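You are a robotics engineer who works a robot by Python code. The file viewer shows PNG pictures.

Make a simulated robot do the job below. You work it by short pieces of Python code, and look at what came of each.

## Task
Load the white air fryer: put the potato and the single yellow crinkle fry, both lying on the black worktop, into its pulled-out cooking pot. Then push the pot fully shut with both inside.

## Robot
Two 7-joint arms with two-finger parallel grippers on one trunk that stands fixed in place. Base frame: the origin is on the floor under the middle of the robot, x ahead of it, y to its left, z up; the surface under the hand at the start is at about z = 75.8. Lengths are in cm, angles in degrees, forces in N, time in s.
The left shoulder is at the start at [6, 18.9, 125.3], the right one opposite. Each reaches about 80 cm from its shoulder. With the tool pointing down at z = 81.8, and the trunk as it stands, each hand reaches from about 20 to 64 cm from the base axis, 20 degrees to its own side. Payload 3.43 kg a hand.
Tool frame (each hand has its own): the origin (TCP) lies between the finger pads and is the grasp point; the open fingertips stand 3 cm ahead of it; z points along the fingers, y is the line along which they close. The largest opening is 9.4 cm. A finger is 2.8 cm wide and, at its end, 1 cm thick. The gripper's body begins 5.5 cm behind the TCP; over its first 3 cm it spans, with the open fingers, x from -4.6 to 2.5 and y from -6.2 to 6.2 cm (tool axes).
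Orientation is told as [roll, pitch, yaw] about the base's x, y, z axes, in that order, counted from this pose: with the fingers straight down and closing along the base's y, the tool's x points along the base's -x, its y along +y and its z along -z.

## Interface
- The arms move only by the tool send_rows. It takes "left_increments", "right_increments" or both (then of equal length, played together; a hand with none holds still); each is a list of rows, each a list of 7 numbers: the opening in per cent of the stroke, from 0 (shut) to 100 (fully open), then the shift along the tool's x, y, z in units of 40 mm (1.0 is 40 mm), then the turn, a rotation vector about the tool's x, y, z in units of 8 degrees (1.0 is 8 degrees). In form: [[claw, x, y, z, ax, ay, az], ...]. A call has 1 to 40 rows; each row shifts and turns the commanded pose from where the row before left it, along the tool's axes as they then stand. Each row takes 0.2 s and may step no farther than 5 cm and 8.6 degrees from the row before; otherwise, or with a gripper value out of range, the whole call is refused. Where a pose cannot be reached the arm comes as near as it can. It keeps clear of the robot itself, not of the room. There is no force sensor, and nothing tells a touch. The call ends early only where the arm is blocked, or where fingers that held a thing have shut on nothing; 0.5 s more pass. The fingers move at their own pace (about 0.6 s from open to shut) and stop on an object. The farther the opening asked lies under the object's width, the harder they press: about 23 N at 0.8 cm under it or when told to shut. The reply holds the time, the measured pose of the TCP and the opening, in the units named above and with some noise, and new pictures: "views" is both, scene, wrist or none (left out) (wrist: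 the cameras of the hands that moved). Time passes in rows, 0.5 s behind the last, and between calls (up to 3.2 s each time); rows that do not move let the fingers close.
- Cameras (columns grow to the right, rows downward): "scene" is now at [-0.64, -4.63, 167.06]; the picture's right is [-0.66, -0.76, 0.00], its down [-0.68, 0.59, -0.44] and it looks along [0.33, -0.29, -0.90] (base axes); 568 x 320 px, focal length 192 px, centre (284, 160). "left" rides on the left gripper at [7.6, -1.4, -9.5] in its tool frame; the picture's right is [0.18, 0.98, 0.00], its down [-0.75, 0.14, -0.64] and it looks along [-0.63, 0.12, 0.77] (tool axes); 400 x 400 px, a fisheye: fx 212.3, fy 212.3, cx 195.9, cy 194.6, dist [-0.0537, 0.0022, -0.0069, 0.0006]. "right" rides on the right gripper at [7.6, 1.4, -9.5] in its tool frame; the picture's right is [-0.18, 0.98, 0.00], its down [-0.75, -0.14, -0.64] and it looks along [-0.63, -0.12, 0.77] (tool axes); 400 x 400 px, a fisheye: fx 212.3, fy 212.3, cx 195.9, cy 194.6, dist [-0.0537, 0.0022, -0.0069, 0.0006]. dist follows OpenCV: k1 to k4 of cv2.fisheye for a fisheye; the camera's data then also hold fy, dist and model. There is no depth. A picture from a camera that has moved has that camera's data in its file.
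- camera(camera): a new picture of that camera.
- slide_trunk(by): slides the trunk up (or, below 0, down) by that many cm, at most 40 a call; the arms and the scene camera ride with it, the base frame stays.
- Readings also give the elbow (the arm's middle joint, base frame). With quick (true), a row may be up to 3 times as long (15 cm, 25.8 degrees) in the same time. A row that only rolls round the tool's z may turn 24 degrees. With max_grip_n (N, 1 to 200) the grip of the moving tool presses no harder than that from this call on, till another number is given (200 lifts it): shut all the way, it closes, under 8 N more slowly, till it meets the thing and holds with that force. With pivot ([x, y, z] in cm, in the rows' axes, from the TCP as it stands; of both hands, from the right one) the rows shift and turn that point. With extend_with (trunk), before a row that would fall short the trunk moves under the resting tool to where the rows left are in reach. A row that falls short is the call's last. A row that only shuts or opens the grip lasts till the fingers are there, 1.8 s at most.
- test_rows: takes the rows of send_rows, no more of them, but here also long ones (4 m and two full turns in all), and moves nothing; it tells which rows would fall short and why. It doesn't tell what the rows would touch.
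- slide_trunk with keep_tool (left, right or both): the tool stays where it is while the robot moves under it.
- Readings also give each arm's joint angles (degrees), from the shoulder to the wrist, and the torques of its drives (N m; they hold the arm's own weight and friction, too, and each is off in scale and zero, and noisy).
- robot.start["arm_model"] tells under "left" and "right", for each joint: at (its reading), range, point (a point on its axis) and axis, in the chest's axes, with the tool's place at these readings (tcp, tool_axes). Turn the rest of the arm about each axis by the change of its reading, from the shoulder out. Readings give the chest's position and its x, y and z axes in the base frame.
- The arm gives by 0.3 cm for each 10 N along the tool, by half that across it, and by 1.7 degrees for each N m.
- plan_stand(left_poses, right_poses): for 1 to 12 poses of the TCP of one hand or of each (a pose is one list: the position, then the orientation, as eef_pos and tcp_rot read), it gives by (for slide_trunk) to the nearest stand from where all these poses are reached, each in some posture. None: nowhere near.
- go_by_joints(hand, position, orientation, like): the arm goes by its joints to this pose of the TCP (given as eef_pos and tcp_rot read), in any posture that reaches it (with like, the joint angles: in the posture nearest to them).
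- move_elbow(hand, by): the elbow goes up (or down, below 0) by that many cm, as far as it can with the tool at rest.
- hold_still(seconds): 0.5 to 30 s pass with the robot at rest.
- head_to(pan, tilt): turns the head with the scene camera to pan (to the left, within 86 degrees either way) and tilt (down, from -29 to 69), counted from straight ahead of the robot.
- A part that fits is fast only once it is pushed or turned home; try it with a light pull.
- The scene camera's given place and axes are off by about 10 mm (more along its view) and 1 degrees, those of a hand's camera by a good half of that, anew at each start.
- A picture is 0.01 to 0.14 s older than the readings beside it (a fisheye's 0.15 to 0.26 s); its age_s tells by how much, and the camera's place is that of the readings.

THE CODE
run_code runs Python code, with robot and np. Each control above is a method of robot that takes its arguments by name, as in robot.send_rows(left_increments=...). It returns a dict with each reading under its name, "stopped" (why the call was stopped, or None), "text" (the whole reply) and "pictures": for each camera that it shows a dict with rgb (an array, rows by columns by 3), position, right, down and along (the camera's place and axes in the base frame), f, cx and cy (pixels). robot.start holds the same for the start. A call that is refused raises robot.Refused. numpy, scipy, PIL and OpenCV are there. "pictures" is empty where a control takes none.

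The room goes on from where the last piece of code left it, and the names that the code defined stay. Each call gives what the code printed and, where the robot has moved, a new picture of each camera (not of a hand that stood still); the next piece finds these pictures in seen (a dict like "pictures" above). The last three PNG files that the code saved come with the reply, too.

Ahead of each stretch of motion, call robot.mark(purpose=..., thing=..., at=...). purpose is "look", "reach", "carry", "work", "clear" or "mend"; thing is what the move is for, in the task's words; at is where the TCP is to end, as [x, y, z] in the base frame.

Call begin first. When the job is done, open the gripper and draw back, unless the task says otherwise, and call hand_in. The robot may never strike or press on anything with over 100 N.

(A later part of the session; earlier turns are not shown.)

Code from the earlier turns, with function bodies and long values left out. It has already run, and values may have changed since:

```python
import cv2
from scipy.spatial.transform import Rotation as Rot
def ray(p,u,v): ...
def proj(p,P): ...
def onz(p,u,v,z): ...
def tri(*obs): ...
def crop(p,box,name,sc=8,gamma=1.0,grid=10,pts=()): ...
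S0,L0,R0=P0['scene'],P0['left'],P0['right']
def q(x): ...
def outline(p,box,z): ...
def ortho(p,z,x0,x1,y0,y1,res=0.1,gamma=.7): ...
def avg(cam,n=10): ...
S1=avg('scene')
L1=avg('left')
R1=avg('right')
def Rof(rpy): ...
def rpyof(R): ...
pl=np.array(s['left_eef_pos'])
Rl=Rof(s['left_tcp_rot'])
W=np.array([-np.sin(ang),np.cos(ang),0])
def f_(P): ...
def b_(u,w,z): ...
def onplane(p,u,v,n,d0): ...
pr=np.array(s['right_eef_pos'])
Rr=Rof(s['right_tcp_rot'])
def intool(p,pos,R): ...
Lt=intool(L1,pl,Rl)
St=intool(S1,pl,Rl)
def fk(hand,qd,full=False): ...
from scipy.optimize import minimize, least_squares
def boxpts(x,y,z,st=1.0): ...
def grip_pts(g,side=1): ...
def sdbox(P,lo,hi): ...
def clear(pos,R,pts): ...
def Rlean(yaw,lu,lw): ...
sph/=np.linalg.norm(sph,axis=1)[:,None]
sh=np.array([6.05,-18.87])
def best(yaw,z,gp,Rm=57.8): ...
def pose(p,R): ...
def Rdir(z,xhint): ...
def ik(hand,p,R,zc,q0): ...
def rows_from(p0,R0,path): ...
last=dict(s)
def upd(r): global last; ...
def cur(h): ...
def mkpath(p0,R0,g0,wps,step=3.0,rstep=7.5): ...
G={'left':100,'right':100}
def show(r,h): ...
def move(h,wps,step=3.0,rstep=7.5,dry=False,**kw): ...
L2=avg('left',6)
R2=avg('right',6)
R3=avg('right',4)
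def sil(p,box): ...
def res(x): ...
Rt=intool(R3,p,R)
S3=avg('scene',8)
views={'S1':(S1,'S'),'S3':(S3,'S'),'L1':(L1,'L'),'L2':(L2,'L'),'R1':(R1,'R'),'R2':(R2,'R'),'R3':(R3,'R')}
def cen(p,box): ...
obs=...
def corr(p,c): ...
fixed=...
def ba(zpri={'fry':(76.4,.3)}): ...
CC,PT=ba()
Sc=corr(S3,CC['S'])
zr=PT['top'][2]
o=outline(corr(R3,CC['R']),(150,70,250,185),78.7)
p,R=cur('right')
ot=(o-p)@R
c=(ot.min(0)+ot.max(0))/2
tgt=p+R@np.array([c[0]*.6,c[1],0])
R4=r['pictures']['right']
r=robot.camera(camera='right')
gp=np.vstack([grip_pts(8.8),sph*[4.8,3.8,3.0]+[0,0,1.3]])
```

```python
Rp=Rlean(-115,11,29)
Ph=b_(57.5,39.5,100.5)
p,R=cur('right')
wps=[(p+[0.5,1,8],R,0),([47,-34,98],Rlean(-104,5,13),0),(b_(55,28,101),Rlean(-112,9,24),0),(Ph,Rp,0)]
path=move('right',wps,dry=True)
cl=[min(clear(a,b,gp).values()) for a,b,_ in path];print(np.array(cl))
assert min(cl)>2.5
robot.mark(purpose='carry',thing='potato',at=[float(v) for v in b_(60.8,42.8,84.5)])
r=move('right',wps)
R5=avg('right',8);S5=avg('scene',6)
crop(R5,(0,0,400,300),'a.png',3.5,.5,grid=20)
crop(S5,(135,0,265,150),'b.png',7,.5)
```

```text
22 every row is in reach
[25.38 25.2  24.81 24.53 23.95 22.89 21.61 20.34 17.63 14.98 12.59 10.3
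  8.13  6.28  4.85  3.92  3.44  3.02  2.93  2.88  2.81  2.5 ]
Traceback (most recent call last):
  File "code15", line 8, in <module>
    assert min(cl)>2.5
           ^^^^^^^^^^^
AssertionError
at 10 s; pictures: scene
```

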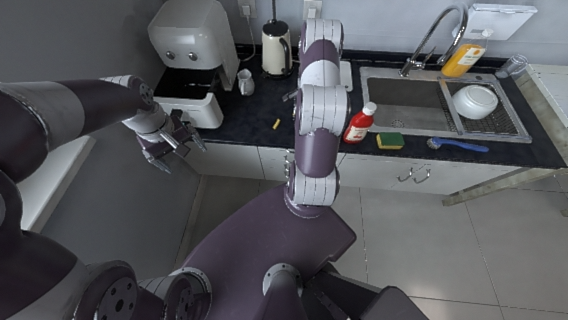

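```python
Ph=b_(56.7,39.5,101)
wps=[(p+[0.5,1,8],R,0),([47,-34,98.5],Rlean(-104,5,13),0),(b_(54.5,28,101.7),Rlean(-112,9,24),0),(Ph,Rp,0)]
path=move('right',wps,dry=True)
cl=[min(clear(a,b,gp).values()) for a,b,_ in path];print(np.array(cl))
assert min(cl)>2.5
robot.mark(purpose='carry',thing='potato',at=[float(v) for v in b_(60.8,42.8,84.5)])
r=move('right',wps)
R5=avg('right',8);S5=avg('scene',6)
crop(R5,(0,0,400,300),'a.png',3.5,.5,grid=20)
crop(S5,(135,0,265,150),'b.png',7,.5)
```

```text
22 every row is in reach
[25.38 25.2  24.8  24.52 23.97 22.97 21.76 20.56 17.79 15.18 12.86 10.64
  8.58  6.83  5.48  4.59  4.14  3.7   3.56  3.33  3.15  3.1 ]
stopped None t 15.4
eef_pos [67.94, -13.02, 101.11]
tcp_rot [20.9, 22.8, -110.9]
width 7.42
joint angles [-1.8, 43.1, 10.1, 56.0, 16.6, 43.2, 107.6]
joint torques [0.12, -19.11, -11.86, -5.5, 0.34, -0.71, -0.22]
chest [0.19, -0.05, 106.17]
at 15 s; pictures: scene, right, a.png, b.png
```

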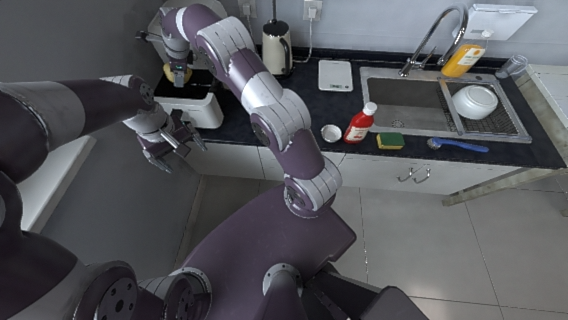

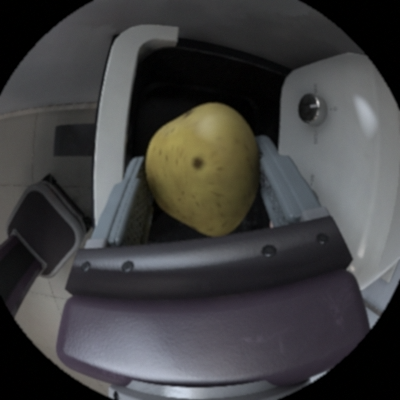

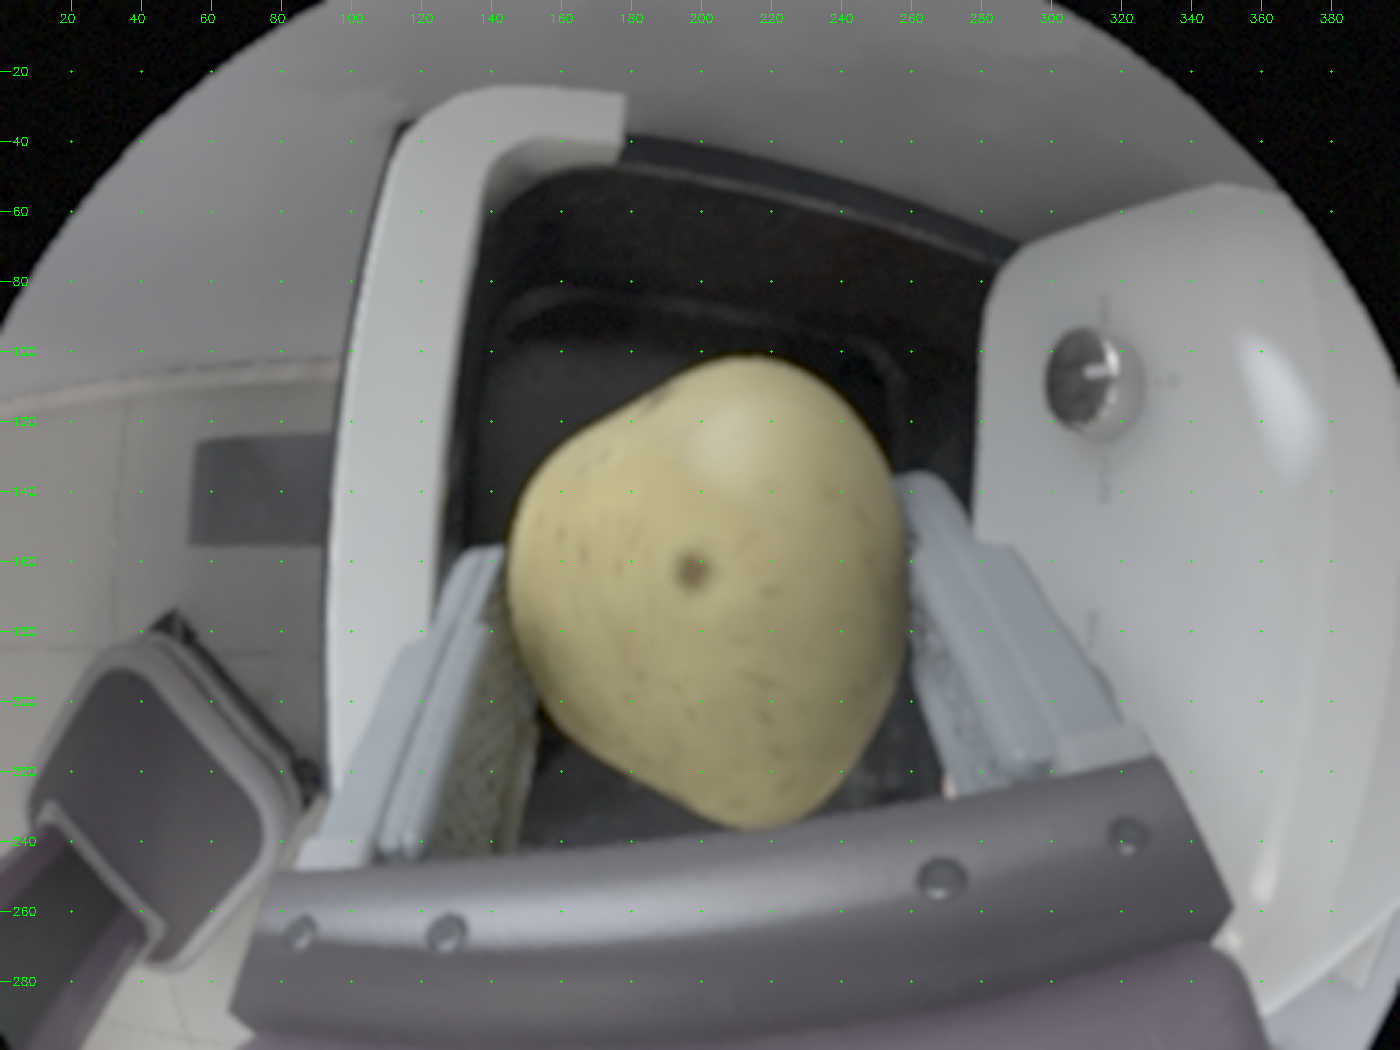

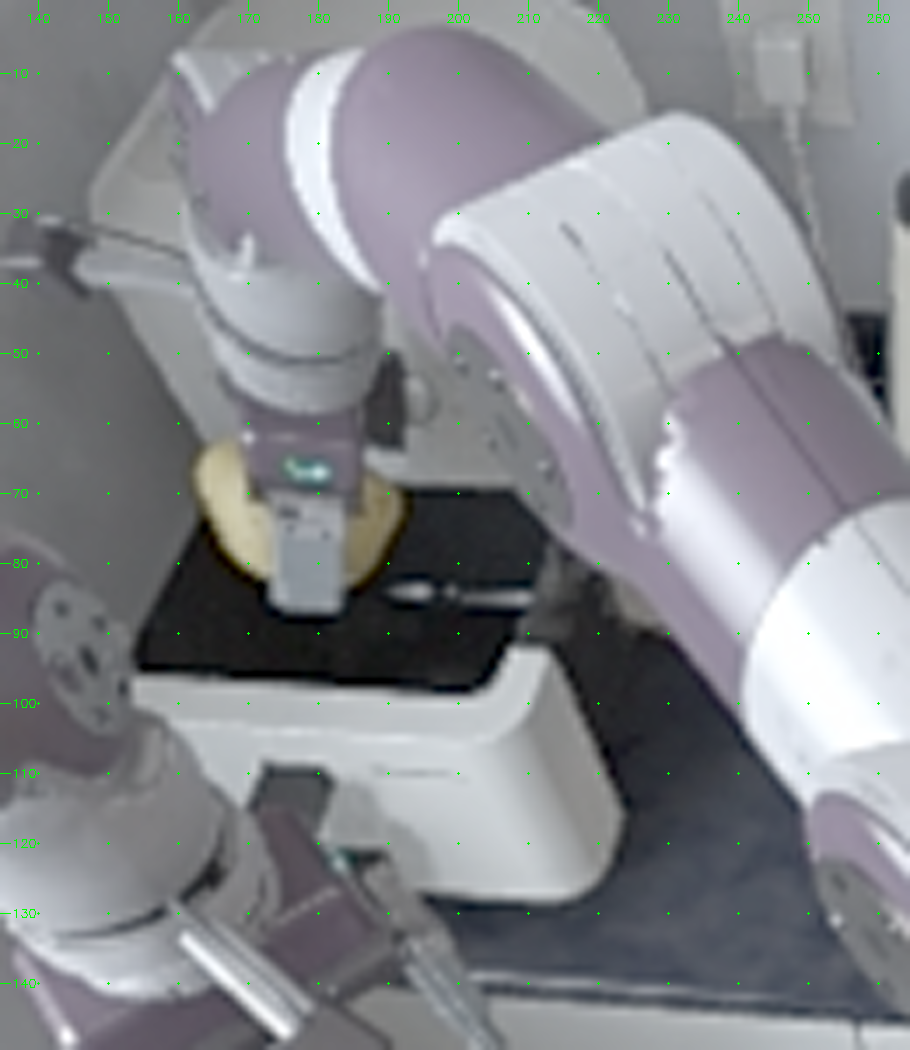

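```python
views['R5']=(R5,'R')
obs['k2']['R5']=(311,108.5)
obs['hl']={'S1':(193.8,147.6),'L1':(168.3,183.5),'R1':(338.3,181),'R5':(55.5,140)}
CC,PT=ba()
Sc=corr(S3,CC['S']);Rc=corr(R5,CC['R']);Lc=corr(L1,CC['L'])
for z in (91.5,92.5,93.5):
    print(z,'R inner',[f_(onz(Rc,*uv,z))[:2] for uv in [(137,55),(128,110),(122,170)]],'outer',[f_(onz(Rc,*uv,z))[:2] for uv in [(109,55),(96,110),(93,180)]],'end',[f_(onz(Rc,*uv,z))[:2] for uv in [(178.5,26.5),(178,41)]])
    print('   left rim',[f_(onz(Rc,*uv,z))[:2] for uv in [(180,47),(230,57),(283,75)]],'body',[f_(onz(Rc,*uv,z))[:2] for uv in [(280.5,95),(278,150)]])
    print('   S inner',[f_(onz(Sc,*uv,z))[:2] for uv in [(155,95.7),(202,98.3)]],'outer',[f_(onz(Sc,*uv,z))[:2] for uv in [(162,103),(200,106)]],'left',[f_(onz(Sc,*uv,z))[:2] for uv in [(153,93),(166,67)]],'body',[f_(onz(Sc,*uv,z))[:2] for uv in [(172,67.5),(205,69.3)]])
    print('   L',[f_(onz(Lc,*uv,z))[:2] for uv in [(118,189),(158,225),(122,179),(170,222)]])
for z in (77,78,79,80,81): print(z,[f_(onz(Rc,*uv,z))[:2] for uv in [(170,83),(215,90),(245,97),(256,110),(256,130)]],f_(onz(Sc,200,84.5,z))[:2])
print('knob',f_(onz(Rc,298,108,97.5)),f_(onz(Rc,319,108,100.5)),f_(onz(Rc,327,110,100.5)))
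print('handle',[f_(onz(Rc,*uv,90.5)) for uv in [(56,125),(54,155),(95,123),(93,155)]])
crop(R5,(110,20,300,170),'a.png',6,.35,grid=10)
```

```text
[[-0.    0.33 -0.22  0.11 -0.34 -1.13]
 [ 0.37  0.37 -0.28 -0.05  0.1   0.15]
 [-0.3   0.17  0.    0.12  0.1   0.49]] 19.836906958001066
eye [ 38.18 -46.17  80.78] [59.69 -5.12 80.78] [0.3, 0.5, 0.3, 0.6]
eye2 [ 36.59 -50.76  80.84] [61.85 -9.48 80.84] [0.5, 0.6, 0.1]
fry [ 42.4  -36.11  76.32] [55.48  4.93 76.32] [0.6, 0.2, 0.5, 0.5, 0.0, 0.1]
top [ 59.06 -19.22  93.45] [55.1  28.66 93.45] [0.5, 0.3, 0.2]
bot [ 59.4  -19.3   78.72] [55.4  28.84 78.72] [0.1, 0.3, 0.2, 0.1]
bodyc [ 72.08 -31.34  77.51] [72.87 29.44 77.51] [0.6, 0.1, 0.4]
bodyc2 [ 73.28 -28.1   79.06] [71.4  32.58 79.06] [0.3, 0.4, 1.2]
hrootL [63.28 -3.42 92.01] [46.79 42.73 92.01] [2.1, 0.3, 0.5]
hrootR [62.56 -6.07 90.02] [48.18 40.37 90.02] [0.1, 0.7, 0.3]
logo [58.44 -9.57 91.1 ] [47.79 34.98 91.1 ] [0.8, 0.2, 0.1]
k1 [ 74.19 -21.28  99.21] [67.17 38.   99.21] [0.1, 0.1]
k2 [ 81.12 -15.06  98.72] [67.6  47.31 98.72] [0.1, 0.0, 0.0]
ucorner [ 72.47 -31.61  92.75] [73.34 29.54 92.75] [0.3, 0.2]
topc [ 75.81 -27.71 104.15] [ 72.89  34.65 104.15] [0.1, 0.0]
hl [60.19 -0.74 88.96] [42.71 42.41 88.96] [0.2, 1.0, 0.6, 0.3]
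91.5 R inner [array([51.52, 51.91]), array([51.6 , 45.48]), array([51.56, 39.4 ])] outer [array([48.41, 51.87]), array([48.21, 45.42]), array([48.5 , 38.27])] end [array([55.41, 56.7 ]), array([55.66, 54.4 ])]
   left rim [array([55.99, 53.57]), array([61.88, 53.62]), array([69.57, 53.62])] body [array([69.16, 50.48]), array([69.27, 43.25])]
   S inner [array([52.88, 51.78]), array([53.44, 33.14])] outer [array([49.56, 47.67]), array([49.59, 32.79])] left [array([54.16, 53.12]), array([69.16, 53.52])] body [array([69.12, 50.85]), array([69.48, 36.52])]
   L [array([52.88, 34.75]), array([52.85, 50.57]), array([49.68, 33.21]), array([49.15, 51.46])]
92.5 R inner [array([51.61, 51.43]), array([51.68, 45.3 ]), array([51.64, 39.5 ])] outer [array([48.65, 51.38]), array([48.46, 45.23]), array([48.73, 38.42])] end [array([55.32, 55.98]), array([55.55, 53.8 ])]
   left rim [array([55.86, 53.  ]), array([61.48, 53.05]), array([68.81, 53.05])] body [array([68.42, 50.06]), array([68.52, 43.17])]
   S inner [array([51.99, 50.8 ]), array([52.54, 32.49])] outer [array([48.73, 46.76]), array([48.76, 32.14])] left [array([53.25, 52.12]), array([67.98, 52.5 ])] body [array([67.94, 49.89]), array([68.3 , 35.81])]
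   L [array([52.03, 34.36]), array([52.01, 49.79]), array([48.92, 32.86]), array([48.4 , 50.65])]
93.5 R inner [array([51.7 , 50.94]), array([51.76, 45.11]), array([51.73, 39.6 ])] outer [array([48.88, 50.9 ]), array([48.7 , 45.05]), array([48.96, 38.58])] end [array([55.22, 55.27]), array([55.44, 53.19])]
   left rim [array([55.74, 52.44]), array([61.08, 52.49]), array([68.05, 52.48])] body [array([67.67, 49.64]), array([67.78, 43.09])]
   S inner [array([51.1 , 49.82]), array([51.64, 31.83])] outer [array([47.9 , 45.85]), array([47.93, 31.5 ])] left [array([52.34, 51.11]), array([66.81, 51.49])] body [array([66.77, 48.93]), array([67.12, 35.1 ])]
   L [array([51.18, 33.98]), array([51.16, 49.  ]), array([48.15, 32.52]), array([47.65, 49.85])]
77 [array([56.94, 53.74]), array([65.18, 53.75]), array([71.34, 53.71]), array([73.95, 51.58]), array([74.28, 47.53])] [75.42 46.24]
78 [array([56.84, 53.4 ]), array([64.85, 53.41]), array([70.84, 53.37]), array([73.38, 51.3 ]), array([73.7 , 47.36])] [74.4  45.54]
79 [array([56.74, 53.06]), array([64.52, 53.07]), array([70.34, 53.03]), array([72.8 , 51.02]), array([73.11, 47.19])] [73.37 44.84]
80 [array([56.64, 52.72]), array([64.19, 52.73]), array([69.83, 52.69]), array([72.23, 50.74]), array([72.53, 47.03])] [72.35 44.13]
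81 [array([56.54, 52.38]), array([63.86, 52.39]), array([69.33, 52.35]), array([71.65, 50.46]), array([71.94, 46.86])] [71.33 43.43]
knob [66.94 47.29 97.5 ] [ 66.85  46.95 100.5 ] [ 68.01  47.14 100.5 ]
handle [array([43.23, 44.05, 90.5 ]), array([43.31, 40.73, 90.5 ]), array([48.05, 44.17, 90.5 ]), array([48.16, 40.77, 90.5 ])]
at 15 s; pictures: a.png
```

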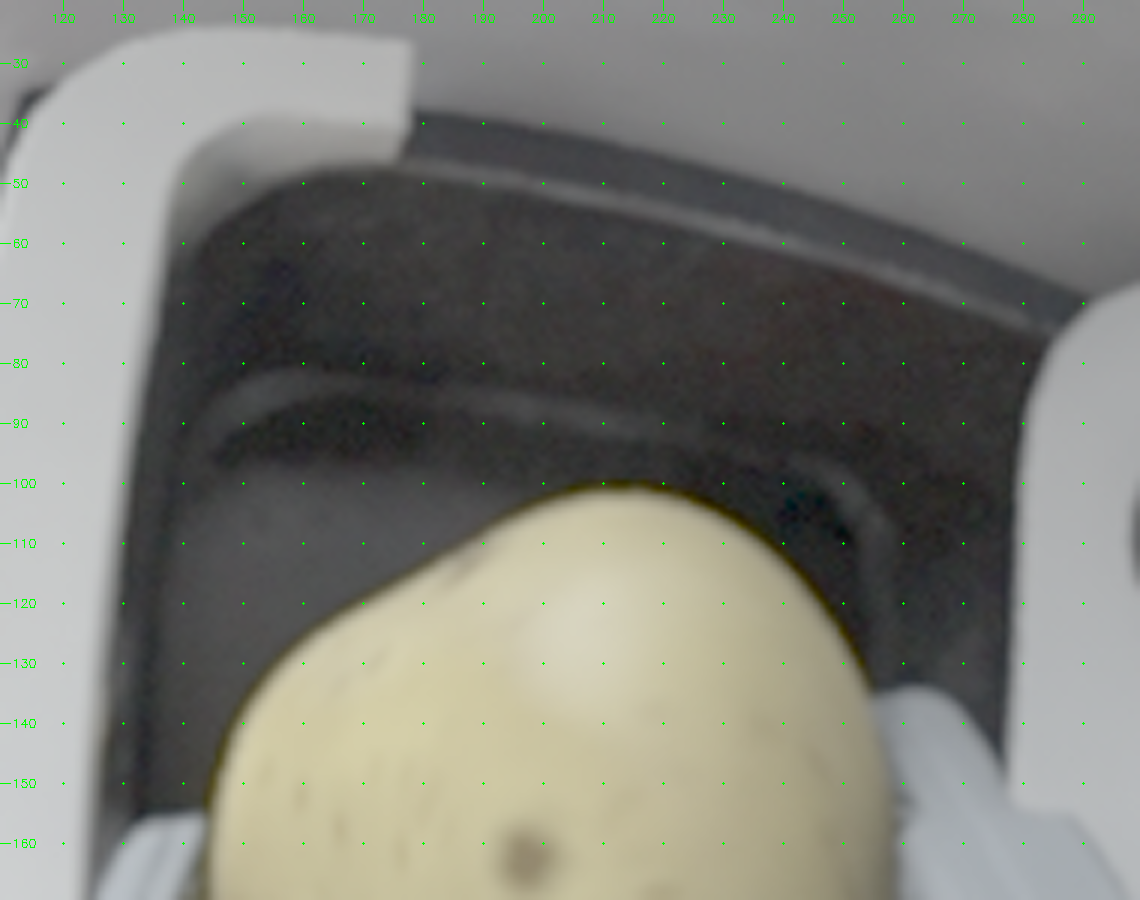

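```python
R1c=corr(R1,CC['R'])
print([f_(onplane(R1c,*uv,W,31.3)) for uv in [(261,174),(250,184),(240,195)]])
OBS=dict(front=([48.5,28.8,76],[52.2,55.8,92.9]),frontR=([48.5,28.8,76],[55.5,32,92.9]),right=([52,31,76],[74,31.9,92.5]),left=([52,52.5,76],[74,55.8,92.9]),body=([68,28.8,92.8],[98,56,110]),k1=([66.6,36.3,97.3],[69,39.3,100.6]),k2=([66.6,45.7,97.3],[69,48.8,100.6]))
Pp=b_(60.9,43.0,84.4)
wps=[(b_(58.6,41.5,94),Rp,0),(Pp,Rp,0)]
path=move('right',wps,step=2,dry=True)
cl=[min(clear(a,b,gp).values()) for a,b,_ in path];print(np.array(cl),clear(Pp,Rp,gp))
assert min(cl)>1.4
robot.mark(purpose='carry',thing='potato',at=[float(v) for v in Pp])
r=move('right',wps,step=2)
print(f_(cur('right')[0]))
R6=avg('right',8);S6=avg('scene',6)
crop(R6,(0,0,400,300),'a.png',3.5,.5,grid=20)
crop(S6,(135,0,265,150),'b.png',7,.5)
```

```text
[array([57.41, 31.3 , 78.78]), array([61.7 , 31.3 , 78.48]), array([65.96, 31.3 , 78.89])]
11 every row is in reach
[2.88 1.91 0.96 0.93 0.48 0.54 0.57 0.63 1.06 1.14 1.19] {'front': 1.5563030041034054, 'frontR': 2.2942764801801587, 'right': 1.1922113504224754, 'left': 4.51297561361492, 'body': 2.5404145927517927, 'k1': 3.572798306347877, 'k2': 5.753254451535626}
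Traceback (most recent call last):
  File "code18", line 9, in <module>
    assert min(cl)>1.4
           ^^^^^^^^^^^
AssertionError
at 15 s; pictures: scene
```

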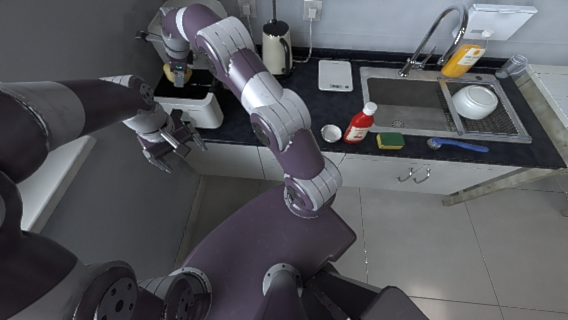

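```python
gp=np.vstack([grip_pts(8.6),sph*[4.8,3.7,2.9]+[-.3,0,1.4]])
for yaw in (-135,-125,-115): print(yaw,best(yaw,84.3,gp,Rm=58.0))
def bestuw(R,z,gp,x0,Rm=58.0):
    b=None
    for u in np.arange(x0[0]-3,x0[0]+3,.25):
        for w in np.arange(x0[1]-2,x0[1]+2.1,.5):
            p=b_(u,w,z); wr=p-20.5*R[:,2]-np.r_[sh,106.3]
            if np.linalg.norm(wr)>Rm+.2: continue
            c=min(clear(p,R,gp).values())-.02*abs(w-x0[1])
            if b is None or c>b[0]: b=(round(c,2),u,w)
    return b
for Rq in (Rlean(-125,13,32),Rlean(-125,9,34)):
    for z in (98,96,93,90,87,84.3): print(z,bestuw(Rq,z,gp,(60,42.5)))
```

```text
-135 [61.94 43.72 16.2  29.92  2.31]
-125 [62.08 44.61 15.64 34.45  2.26]
-115 [61.95 44.63 14.6  35.05  2.17]
98 (np.float64(2.35), np.float64(58.75), np.float64(42.5))
96 (np.float64(2.07), np.float64(59.5), np.float64(43.0))
93 (np.float64(1.73), np.float64(60.25), np.float64(44.0))
90 (np.float64(1.59), np.float64(60.75), np.float64(44.5))
87 (np.float64(1.77), np.float64(61.25), np.float64(44.0))
84.3 (np.float64(1.77), np.float64(61.25), np.float64(44.0))
98 (np.float64(2.24), np.float64(59.0), np.float64(42.5))
96 (np.float64(2.0), np.float64(59.25), np.float64(43.0))
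93 (np.float64(1.64), np.float64(60.0), np.float64(44.5))
90 (np.float64(1.58), np.float64(60.5), np.float64(44.5))
87 (np.float64(1.83), np.float64(61.0), np.float64(44.0))
84.3 (np.float64(1.65), np.float64(60.75), np.float64(44.0))
at 15 s; pictures: none, as the robot has not moved
```

```python
Rp=Rlean(-130,15,32); Pp=b_(61.7,44,84.3)
wps=[(b_(59.3,42.3,97),Rlean(-124,13,31),0),(b_(61,44,90),Rp,0),(Pp,Rp,0)]
path=move('right',wps,step=2,dry=True)
cl=[min(clear(a,b,gp).values()) for a,b,_ in path];print(np.array(cl),clear(Pp,Rp,gp), (gp@Rp.T+Pp)[:,2].min())
assert min(cl)>1.4
robot.mark(purpose='carry',thing='potato',at=[float(v) for v in Pp])
r=move('right',wps,step=2)
print(f_(cur('right')[0]))
R6=avg('right',8);S6=avg('scene',6)
crop(R6,(0,0,400,300),'a.png',3.5,.5,grid=20)
crop(S6,(135,0,265,150),'b.png',7,.5)
```

```text
12 every row is in reach
[3.19 2.71 2.47 2.12 1.79 1.5  1.31 1.53 1.66 1.89 2.05 2.1 ] {'front': 2.0979375711198536, 'frontR': 2.6321018875280857, 'right': 2.343563870939032, 'left': 3.683240679789691, 'body': 2.50718666766747, 'k1': 3.511408947305975, 'k2': 5.168340883984122} 79.48362754474473
Traceback (most recent call last):
  File "code20", line 6, in <module>
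    assert min(cl)>1.4
           ^^^^^^^^^^^
AssertionError
at 15 s; pictures: scene
```

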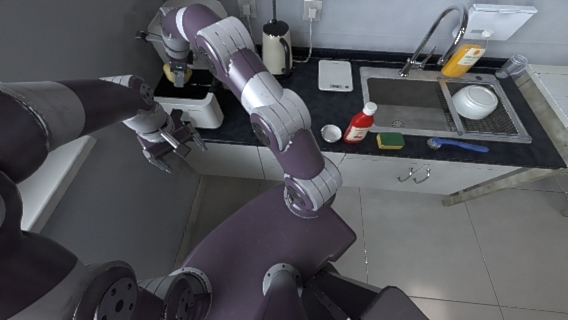

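```python
gp_in=np.vstack([grip_pts(7.5),sph*[4.8,3.7,2.9]+[-.3,0,1.4]])
cl=[min(clear(a,b,gp_in).items(),key=lambda t:t[1]) for a,b,_ in path];print([(k,round(v,1)) for k,v in cl])
assert min(v for k,v in cl)>1.4
robot.mark(purpose='carry',thing='potato',at=[float(v) for v in Pp])
r=move('right',wps,step=2)
print(f_(cur('right')[0]))
R6=avg('right',8);S6=avg('scene',6)
crop(R6,(0,0,400,300),'a.png',3.5,.5,grid=20)
crop(S6,(135,0,265,150),'b.png',7,.5)
```

```text
[('front', 3.6), ('front', 3.2), ('front', 3.0), ('k1', 2.6), ('k1', 2.3), ('k1', 2.0), ('k1', 1.8), ('k1', 2.1), ('front', 2.2), ('front', 2.4), ('front', 2.2), ('front', 2.1)]
stopped None t 18.6
eef_pos [74.71, -12.95, 84.29]
tcp_rot [18.0, 29.6, -125.1]
width 7.42
joint angles [-1.7, 75.7, 5.0, 33.3, 19.5, 34.8, 118.7]
joint torques [-0.27, -21.49, -12.95, -5.87, 0.26, -0.71, -0.19]
chest [0.21, -0.06, 106.17]
[61.6  44.21 84.29]
at 19 s; pictures: scene, right, a.png, b.png
```

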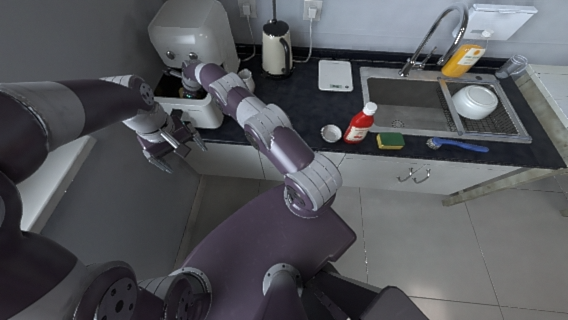

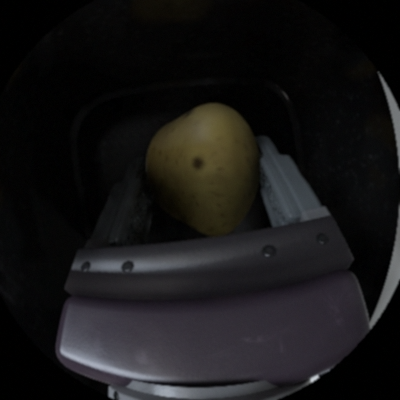

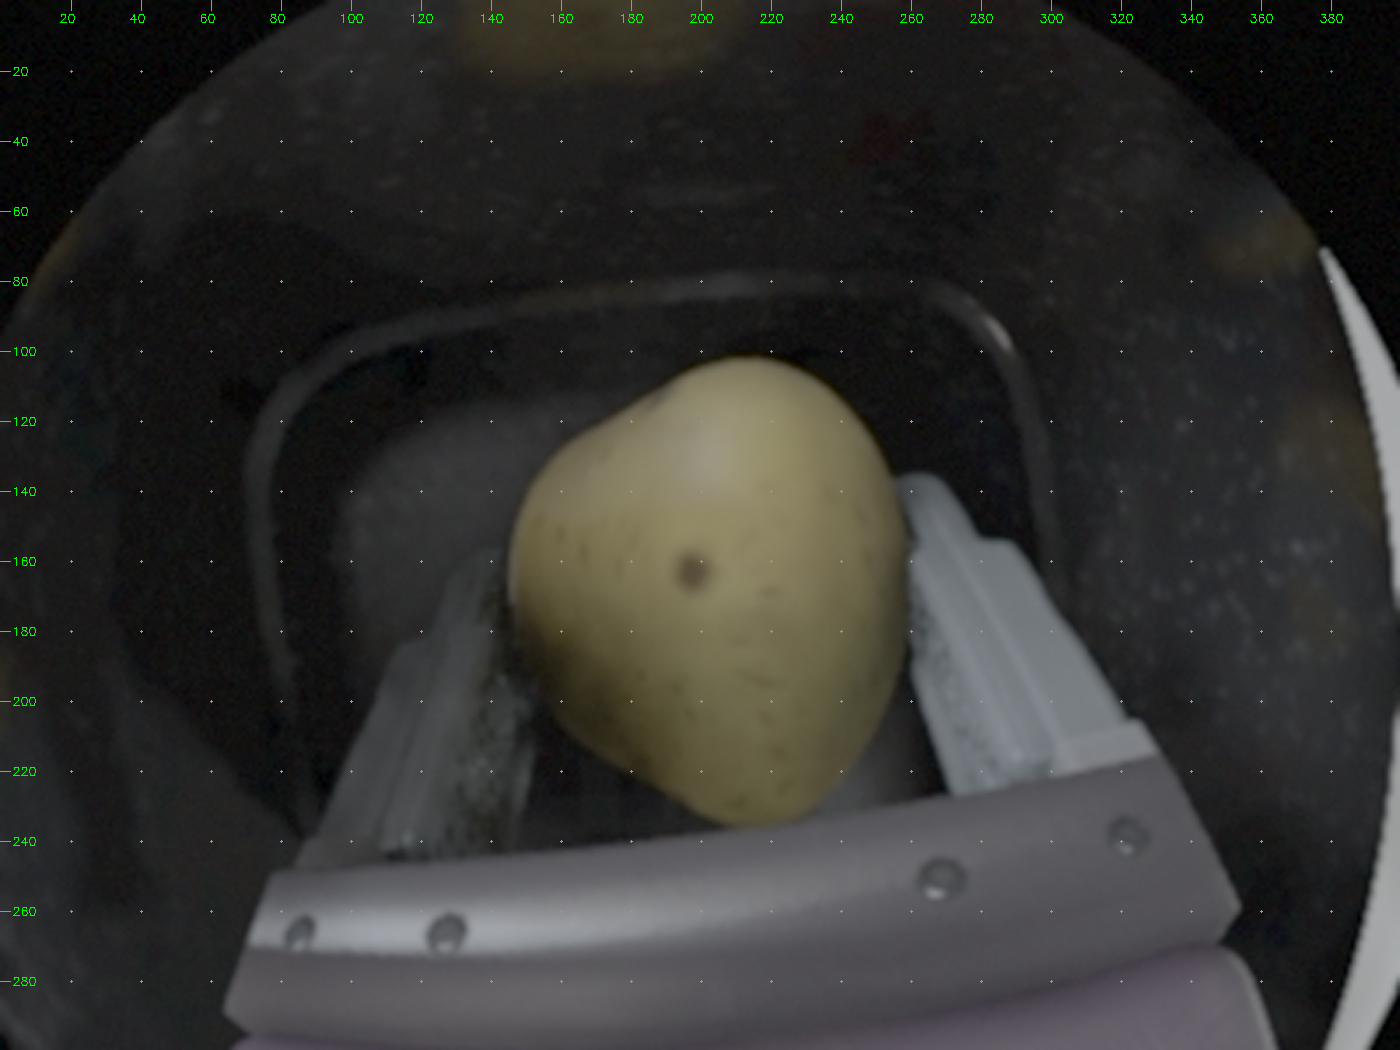

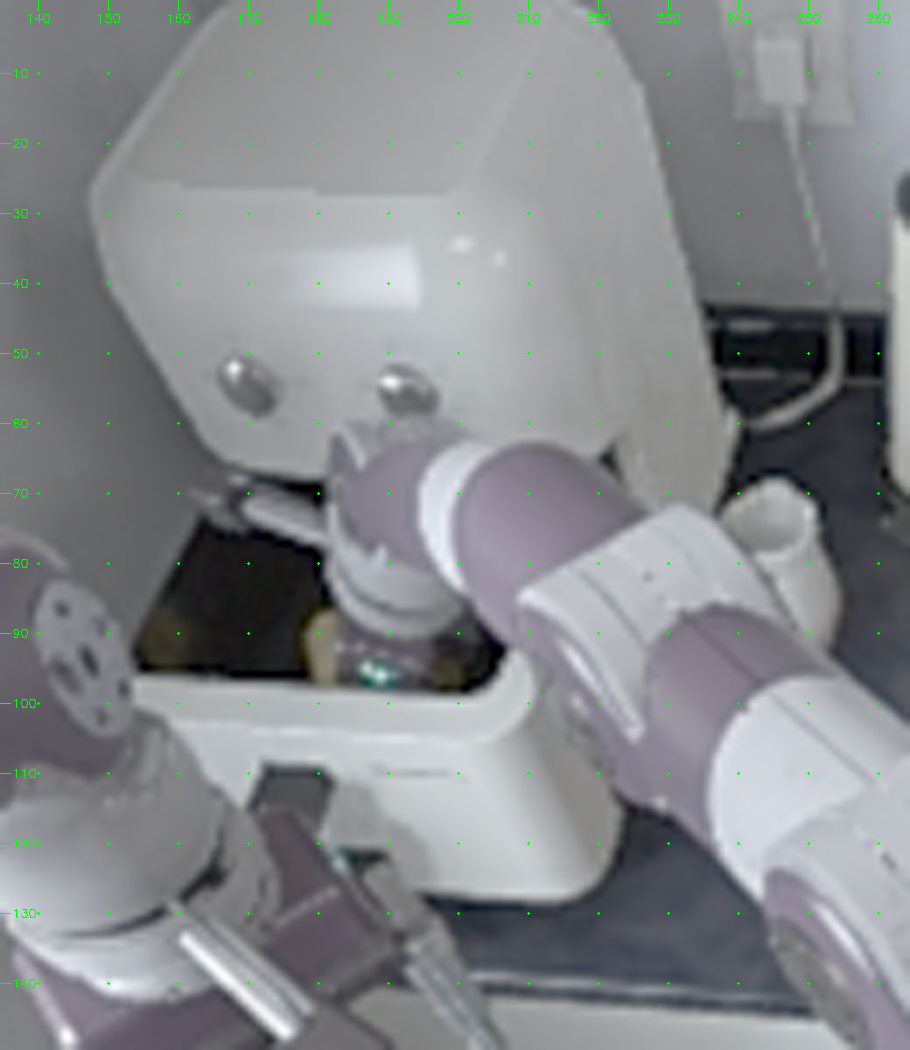

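```python
R6c=corr(R6,CC['R'])
for z in (77,78,79,80,81): print(z,[f_(onz(R6c,*uv,z))[:2] for uv in [(73,140),(79,185),(140,89),(200,82),(250,81),(295,130),(299,155)]])
```

```text
77 [array([51.49, 49.92]), array([51.55, 45.49]), array([58.7 , 53.61]), array([64.59, 53.66]), array([70.1 , 53.75]), array([74.8 , 48.03]), array([74.85, 45.15])]
78 [array([51.9, 49.7]), array([51.96, 45.49]), array([58.74, 53.2 ]), array([64.32, 53.24]), array([69.55, 53.32]), array([74.01, 47.9 ]), array([74.05, 45.17])]
79 [array([52.32, 49.47]), array([52.36, 45.49]), array([58.77, 52.78]), array([64.06, 52.82]), array([69. , 52.9]), array([73.22, 47.77]), array([73.26, 45.19])]
80 [array([52.73, 49.24]), array([52.77, 45.49]), array([58.81, 52.36]), array([63.79, 52.4 ]), array([68.45, 52.47]), array([72.43, 47.64]), array([72.46, 45.21])]
81 [array([53.14, 49.01]), array([53.18, 45.5 ]), array([58.85, 51.94]), array([63.53, 51.98]), array([67.9 , 52.05]), array([71.63, 47.51]), array([71.67, 45.22])]
at 19 s; pictures: none, as the robot has not moved
```

```python
robot.mark(purpose='clear',thing='potato',at=[float(v) for v in b_(57,39,100)])
r=upd(robot.send_rows(right_increments=[[86,0,0,0,0,0,0],[94,0,0,0,0,0,0]])); G['right']=94; show(r,'right')
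R7=avg('right',4)
crop(R7,(0,0,400,300),'a.png',2.5,.5,grid=20)
```

```text
stopped None t 20.0
eef_pos [74.77, -12.97, 84.38]
tcp_rot [17.7, 29.6, -125.3]
width 8.85
joint angles [-1.7, 76.0, 4.7, 33.1, 19.4, 35.2, 118.9]
joint torques [-0.04, -20.75, -11.35, -4.81, 0.2, -0.52, -0.23]
chest [0.19, -0.05, 106.18]
at 20 s; pictures: scene, right, a.png
```

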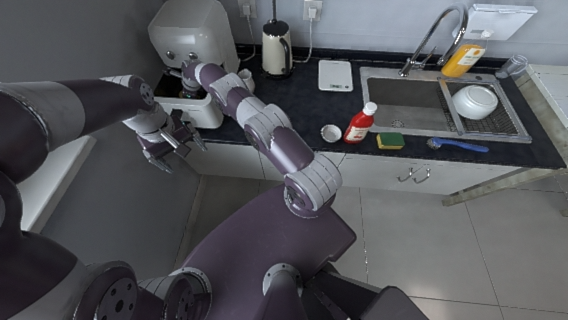

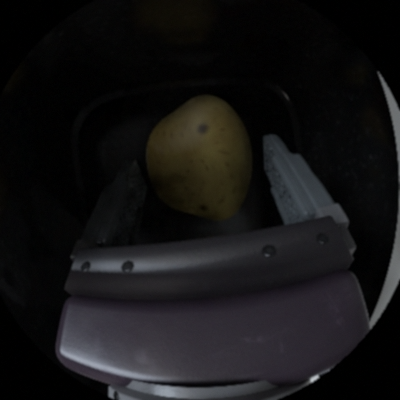

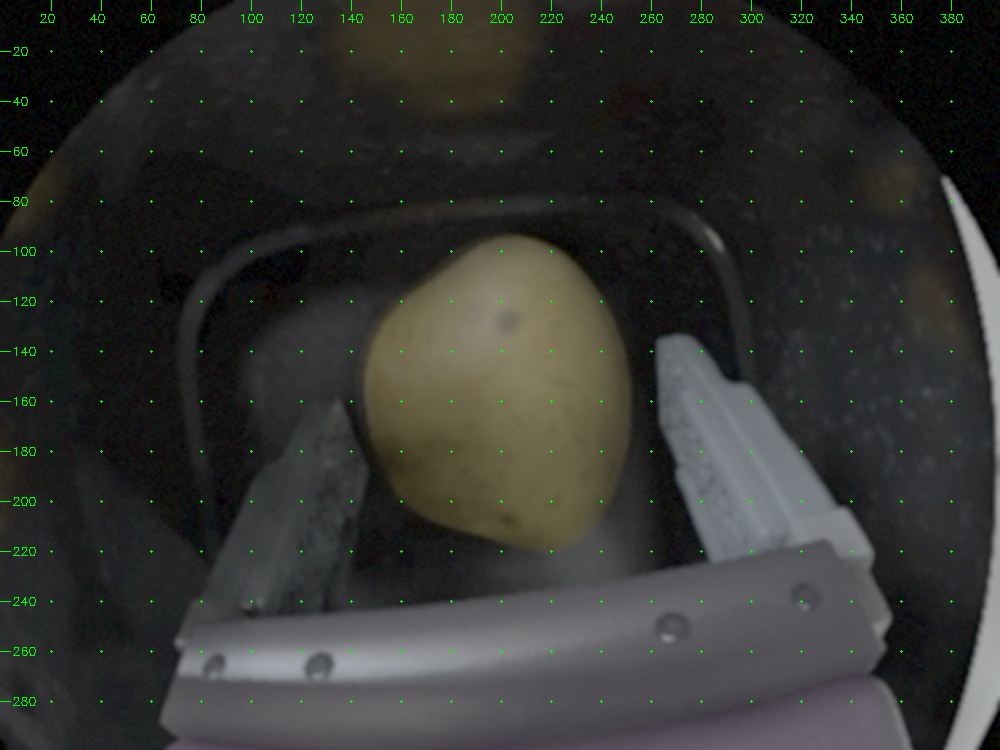

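```python
o=outline(corr(R2,CC['R']),(150,120,195,160),76.5); c=o.mean(0); ev=np.linalg.svd(o[:,:2]-c[:2])[2][0]; print(c,np.degrees(np.arctan2(ev[1],ev[0])),cv2.minAreaRect(o[:,:2].astype(np.float32)))
Rf=Rof([0,0,-64])
wps=[(b_(61.2,43.8,88.5),Rp,94),(b_(60.2,43,92.5),Rp,60),(b_(58.5,40.5,98),Rlean(-122,13,29),40),(b_(55,29,100.7),Rlean(-104,8,19),40),([46.5,-31,95],Rlean(-76,2,5),40),([42.4,-36.1,85],Rf,40)]
path=move('right',wps,dry=True)
cl=[min(clear(a,b,grip_pts(path[max(i-1,0)][2]*.094)).items(),key=lambda t:t[1]) for i,(a,b,g) in enumerate(path)];print([(k,round(v,1)) for k,v in cl])
assert min(v for k,v in cl)>1.4
robot.mark(purpose='reach',thing='yellow crinkle fry',at=[42.4,-36.1,79.1])
r=move('right',wps)
R8=avg('right',6)
crop(R8,(100,40,300,240),'a.png',5,.7,grid=10)
crop(avg('scene',4),(135,0,265,150),'b.png',6,.5)
```

```text
[ 42.33 -36.06  76.5 ] 117.72440297592118 ((42.361507415771484, -36.11956024169922), (1.3498990535736084, 5.487210750579834), 26.40239143371582)
22 every row is in reach
[('front', 1.9), ('front', 1.7), ('k1', 1.4), ('k1', 2.2), ('k1', 3.2), ('front', 4.0), ('front', 4.1), ('front', 4.1), ('frontR', 3.5), ('frontR', 3.8), ('front', 4.5), ('frontR', 5.3), ('frontR', 5.8), ('frontR', 7.4), ('frontR', 9.6), ('frontR', 12.0), ('frontR', 14.0), ('frontR', 15.5), ('front', 16.0), ('front', 16.7), ('front', 17.4), ('front', 17.8)]
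stopped None t 25.3
eef_pos [42.12, -36.29, 84.9]
tcp_rot [0.5, 0.2, -64.0]
width 3.69
joint angles [25.6, 25.8, 31.6, 89.3, 0.6, 33.0, 37.9]
joint torques [-0.49, -13.72, -8.8, -2.74, -0.09, 0.03, -0.17]
chest [0.12, -0.29, 106.34]
at 25 s; pictures: scene, right, a.png, b.png
```

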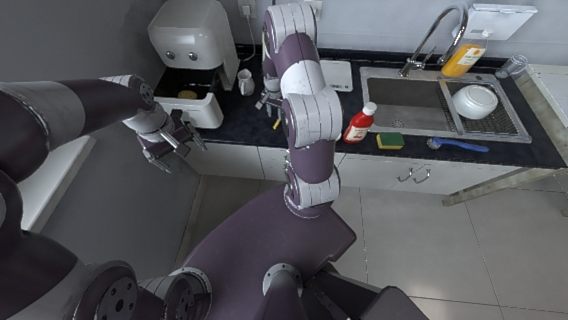

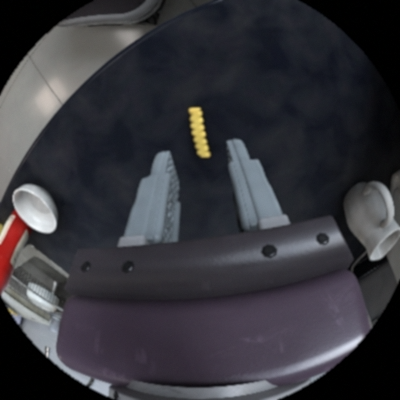

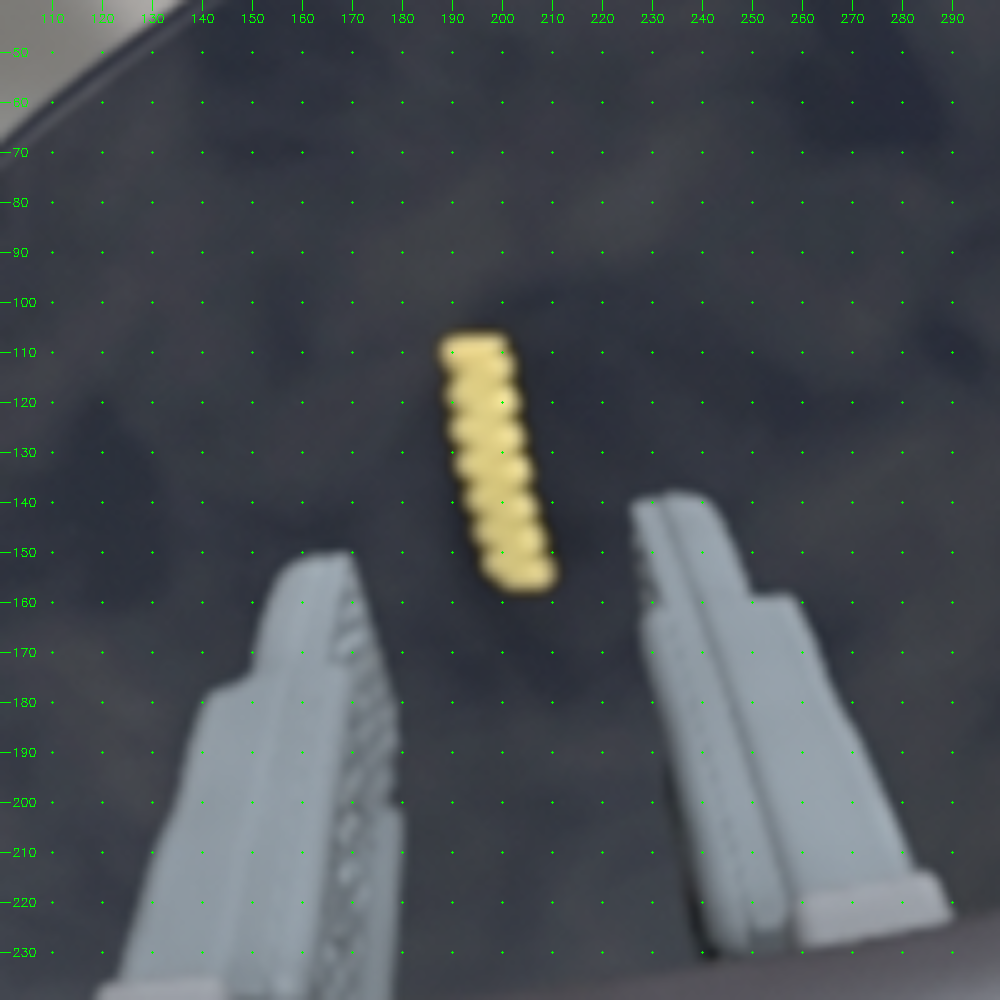

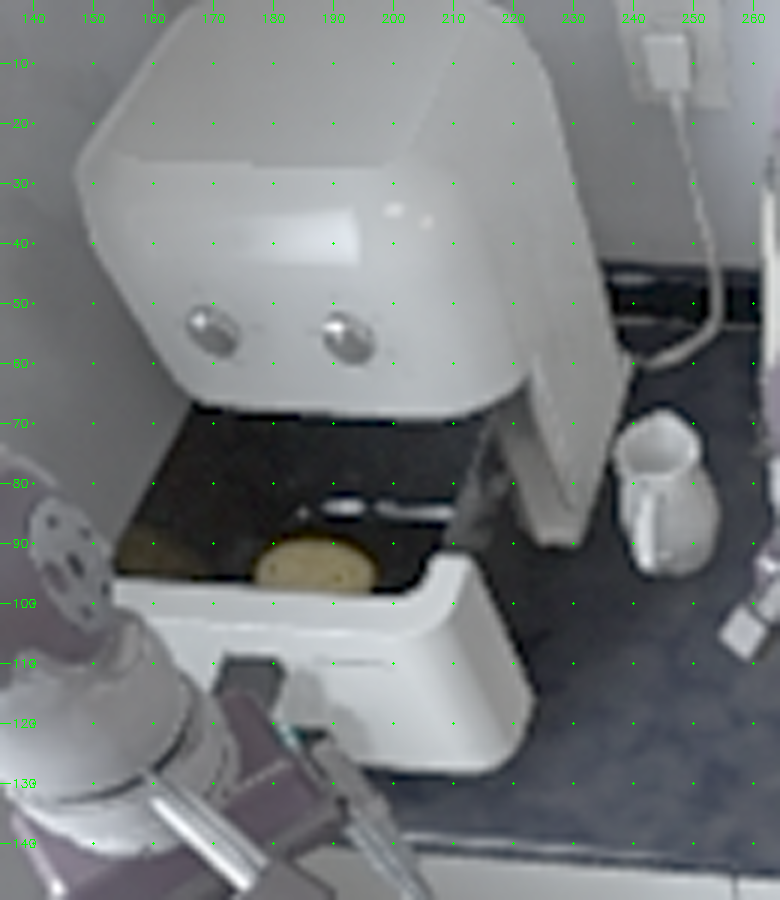

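```python
views['R8']=(R8,'R'); obs['fry']['R8']=cen(R8,(180,100,220,165))
obs['fryA']={'R8':(194.3,107.5),'R2':(185.3,131),'R1':(188.3,100.7)}
CC2,PT2=ba(zpri={})
CC,PT=ba()
R8c=corr(R8,CC['R']);p,R=cur('right')
o=outline(R8c,(180,100,220,165),76.5);print(cv2.minAreaRect(o[:,:2].astype(np.float32)));ot=(o-p)@R;print(ot.min(0),ot.max(0))
print('cam-derived tcp',R8['position']-R@np.array([7.6,1.4,-9.5]),p)
R7c=corr(R7,CC['R'])
po=np.array([f_(onz(R7c,*uv,81.8)) for uv in [(207,94),(252,160),(218,220),(145,155),(165,200),(160,120),(240,115),(243,200)]]);print(po)
OBS['pot']=([58.3,41.3,79],[65.7,50.5,84.3])
gf=np.vstack([grip_pts(2.6),boxpts((-2.7,2.7),(-.6,.6),(2.2,3.3))])
def best2(yaw,gp,drop,Rm=57.8):
    def PR(x):
        R=Rlean(yaw,x[2],x[3]); return b_(x[0],x[1],79+drop-(gp@R.T)[:,2].min()),R
    def cons(x):
        p,R=PR(x)
        return np.array([v-x[4]+(1 if k=='pot' else 0) for k,v in clear(p,R,gp).items()]+[Rm-np.linalg.norm((p-20.5*R[:,2])[:2]-sh)])
    rs=[minimize(lambda x:-x[4]+1e-4*(x[2]**2+x[3]**2),x0,bounds=[(54,71),(33,50),(-10,45),(-10,45),(-5,5)],constraints=dict(type='ineq',fun=cons),method='SLSQP',options=dict(maxiter=100,eps=1e-2)) for x0 in ([65,38,25,12,0],[62,37,18,10,0],[68,39,35,15,0])]
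    rs=[r for r in rs if cons(r.x).min()>-.05]
    x=max(rs,key=lambda r:r.x[4]).x
    return x,PR(x)[0][2]
for yaw in (-170,-155,-135,-115,-95): print(yaw,best2(yaw,gf,.6))
```

```text
[[-0.02  0.37 -0.25  0.09 -0.33 -1.05]
 [ 0.37  0.37 -0.29 -0.05  0.11  0.23]
 [-0.29  0.17  0.01  0.15  0.1   0.53]] 20.922980983258118
eye [ 38.19 -46.19  80.67] [59.72 -5.14 80.67] [0.3, 0.5, 0.3, 0.5]
eye2 [ 36.59 -50.8   80.73] [61.88 -9.51 80.73] [0.4, 0.6, 0.1]
fry [ 42.29 -36.04  76.37] [55.34  4.91 76.37] [0.5, 0.6, 0.6, 0.5, 0.1, 0.2, 0.4]
top [ 59.03 -19.21  93.45] [55.07 28.64 93.45] [0.5, 0.3, 0.2]
bot [ 59.38 -19.29  78.72] [55.38 28.83 78.72] [0.1, 0.2, 0.2, 0.1]
bodyc [ 71.97 -31.32  77.57] [72.79 29.38 77.57] [0.6, 0.1, 0.4]
bodyc2 [ 73.2  -28.08  79.1 ] [71.34 32.53 79.1 ] [0.3, 0.4, 1.2]
hrootL [63.22 -3.42 92.05] [46.75 42.69 92.05] [2.1, 0.3, 0.5]
hrootR [62.56 -6.08 90.01] [48.18 40.36 90.01] [0.1, 0.7, 0.2]
logo [58.4  -9.56 91.13] [47.75 34.95 91.13] [0.9, 0.2, 0.2]
k1 [ 74.15 -21.29  99.21] [67.16 37.97 99.21] [0.1, 0.1]
k2 [ 81.22 -15.1   98.64] [67.69 47.34 98.64] [0.2, 0.0, 0.0]
ucorner [ 72.41 -31.62  92.75] [73.31 29.49 92.75] [0.3, 0.2]
topc [ 75.76 -27.73 104.15] [ 72.88  34.6  104.15] [0.0, 0.0]
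hl [60.21 -0.73 88.94] [42.72 42.44 88.94] [0.2, 1.1, 0.5, 0.3]
fryA [ 41.3  -33.91  76.06] [53.13  5.69 76.06] [0.1, 0.3, 0.4]
[[-0.02  0.37 -0.24  0.09 -0.33 -1.05]
 [ 0.37  0.37 -0.3  -0.05  0.1   0.22]
 [-0.29  0.17  0.01  0.15  0.1   0.53]] 20.925275592737442
eye [ 38.19 -46.19  80.68] [59.72 -5.13 80.68] [0.3, 0.5, 0.3, 0.5]
eye2 [ 36.59 -50.8   80.74] [61.88 -9.51 80.74] [0.4, 0.6, 0.1]
fry [ 42.29 -36.03  76.39] [55.34  4.91 76.39] [0.5, 0.6, 0.6, 0.5, 0.1, 0.2, 0.4]
top [ 59.03 -19.21  93.46] [55.07 28.64 93.46] [0.5, 0.3, 0.2]
bot [ 59.38 -19.29  78.72] [55.38 28.83 78.72] [0.1, 0.2, 0.2, 0.1]
bodyc [ 71.98 -31.32  77.57] [72.79 29.38 77.57] [0.6, 0.1, 0.4]
bodyc2 [ 73.2  -28.08  79.1 ] [71.34 32.53 79.1 ] [0.3, 0.4, 1.2]
hrootL [63.22 -3.43 92.06] [46.75 42.69 92.06] [2.1, 0.3, 0.5]
hrootR [62.56 -6.08 90.01] [48.18 40.36 90.01] [0.1, 0.7, 0.2]
logo [58.39 -9.56 91.13] [47.75 34.95 91.13] [0.9, 0.2, 0.2]
k1 [ 74.16 -21.29  99.21] [67.16 37.97 99.21] [0.1, 0.1]
k2 [ 81.21 -15.1   98.65] [67.69 47.34 98.65] [0.2, 0.0, 0.0]
ucorner [ 72.42 -31.62  92.75] [73.31 29.49 92.75] [0.3, 0.2]
topc [ 75.76 -27.73 104.15] [ 72.88  34.6  104.15] [0.0, 0.0]
hl [60.21 -0.73 88.94] [42.72 42.43 88.94] [0.2, 1.1, 0.5, 0.3]
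fryA [ 41.3  -33.91  76.06] [53.13  5.69 76.06] [0.1, 0.3, 0.4]
((42.306217193603516, -36.12497329711914), (1.3763014078140259, 5.3270087242126465), 26.204334259033203)
[-2.62 -0.52  8.39] [2.7  0.86 8.42]
cam-derived tcp [ 42.21 -36.03  84.85] [ 42.12 -36.29  84.9 ]
[[63.58 50.83 81.8 ]
 [66.29 45.45 81.8 ]
 [63.   41.42 81.8 ]
 [58.56 46.88 81.8 ]
 [59.44 43.57 81.8 ]
 [59.92 49.19 81.8 ]
 [65.89 48.99 81.8 ]
 [65.15 42.55 81.8 ]]
-170 (array([63.8 , 36.33, 25.59,  4.55, -0.43]), np.float64(83.57556504093874))
-155 (array([64.13, 38.91, 35.33,  5.22,  0.91]), np.float64(83.60156451422057))
-135 (array([66.5 , 39.42, 38.79, 11.49,  1.17]), np.float64(83.54726911340062))
-115 (array([65.91, 40.1 , 37.29, 13.34,  0.98]), np.float64(83.42617277643168))
-95 (array([66.56, 40.7 , 39.45, 16.29,  1.02]), np.float64(83.60174160735278))
at 25 s; pictures: none, as the robot has not moved
```

```python
def refine(h,pic):
    # settled tool pose from the averaged camera pose
    T={'right':Rt0,'left':Lt0}[h]
    M=np.array([pic['right'],pic['down'],pic['along']]).T; Mt=np.array([T['right'],T['down'],T['along']]).T
    R=Rot.from_matrix(M@Mt.T).as_matrix(); p=pic['position']-R@T['position']
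    print('refined',p,rpyof(R),'was',last[h+'_eef_pos'],last[h+'_tcp_rot'])
    last[h+'_eef_pos']=list(p); last[h+'_tcp_rot']=list(rpyof(R))
Rt0=intool(R0,pr,Rr);Lt0=intool(L0,pl,Rl)
R8b=avg('right',6); refine('right',R8b)
robot.mark(purpose='reach',thing='yellow crinkle fry',at=[42.3,-36.1,79.05])
r=move('right',[([42.3,-36.1,79.05],Rf,40)],step=1.6,views='wrist')
R9=avg('right',4); refine('right',R9)
crop(R9,(120,80,280,240),'a.png',5,.7,grid=10)
print(tri((corr(R8b,CC['R']),*cen(R8b,(180,100,220,165))),(corr(R9,CC['R']),*cen(R9,(180,110,225,200)))))
```

```text
refined [ 42.23 -36.17  84.91] [  0.32  -0.02 -64.07] was [42.12, -36.29, 84.9] [0.5, 0.2, -64.0]
stopped None t 27.1
eef_pos [42.39, -36.22, 79.01]
tcp_rot [-0.1, 0.0, -64.1]
width 3.69
joint angles [25.3, 33.7, 34.3, 85.3, -0.4, 26.6, 39.1]
joint torques [-0.09, -13.8, -8.69, -2.74, 0.02, 0.16, -0.23]
chest [0.12, -0.28, 106.34]
refined [ 42.37 -36.35  79.12] [ -0.06  -0.19 -64.11] was [42.39, -36.22, 79.01] [-0.1, 0.0, -64.1]
(array([ 42.22, -36.03,  76.35]), [0.04, 0.04])
at 27 s; pictures: scene, right, a.png
```

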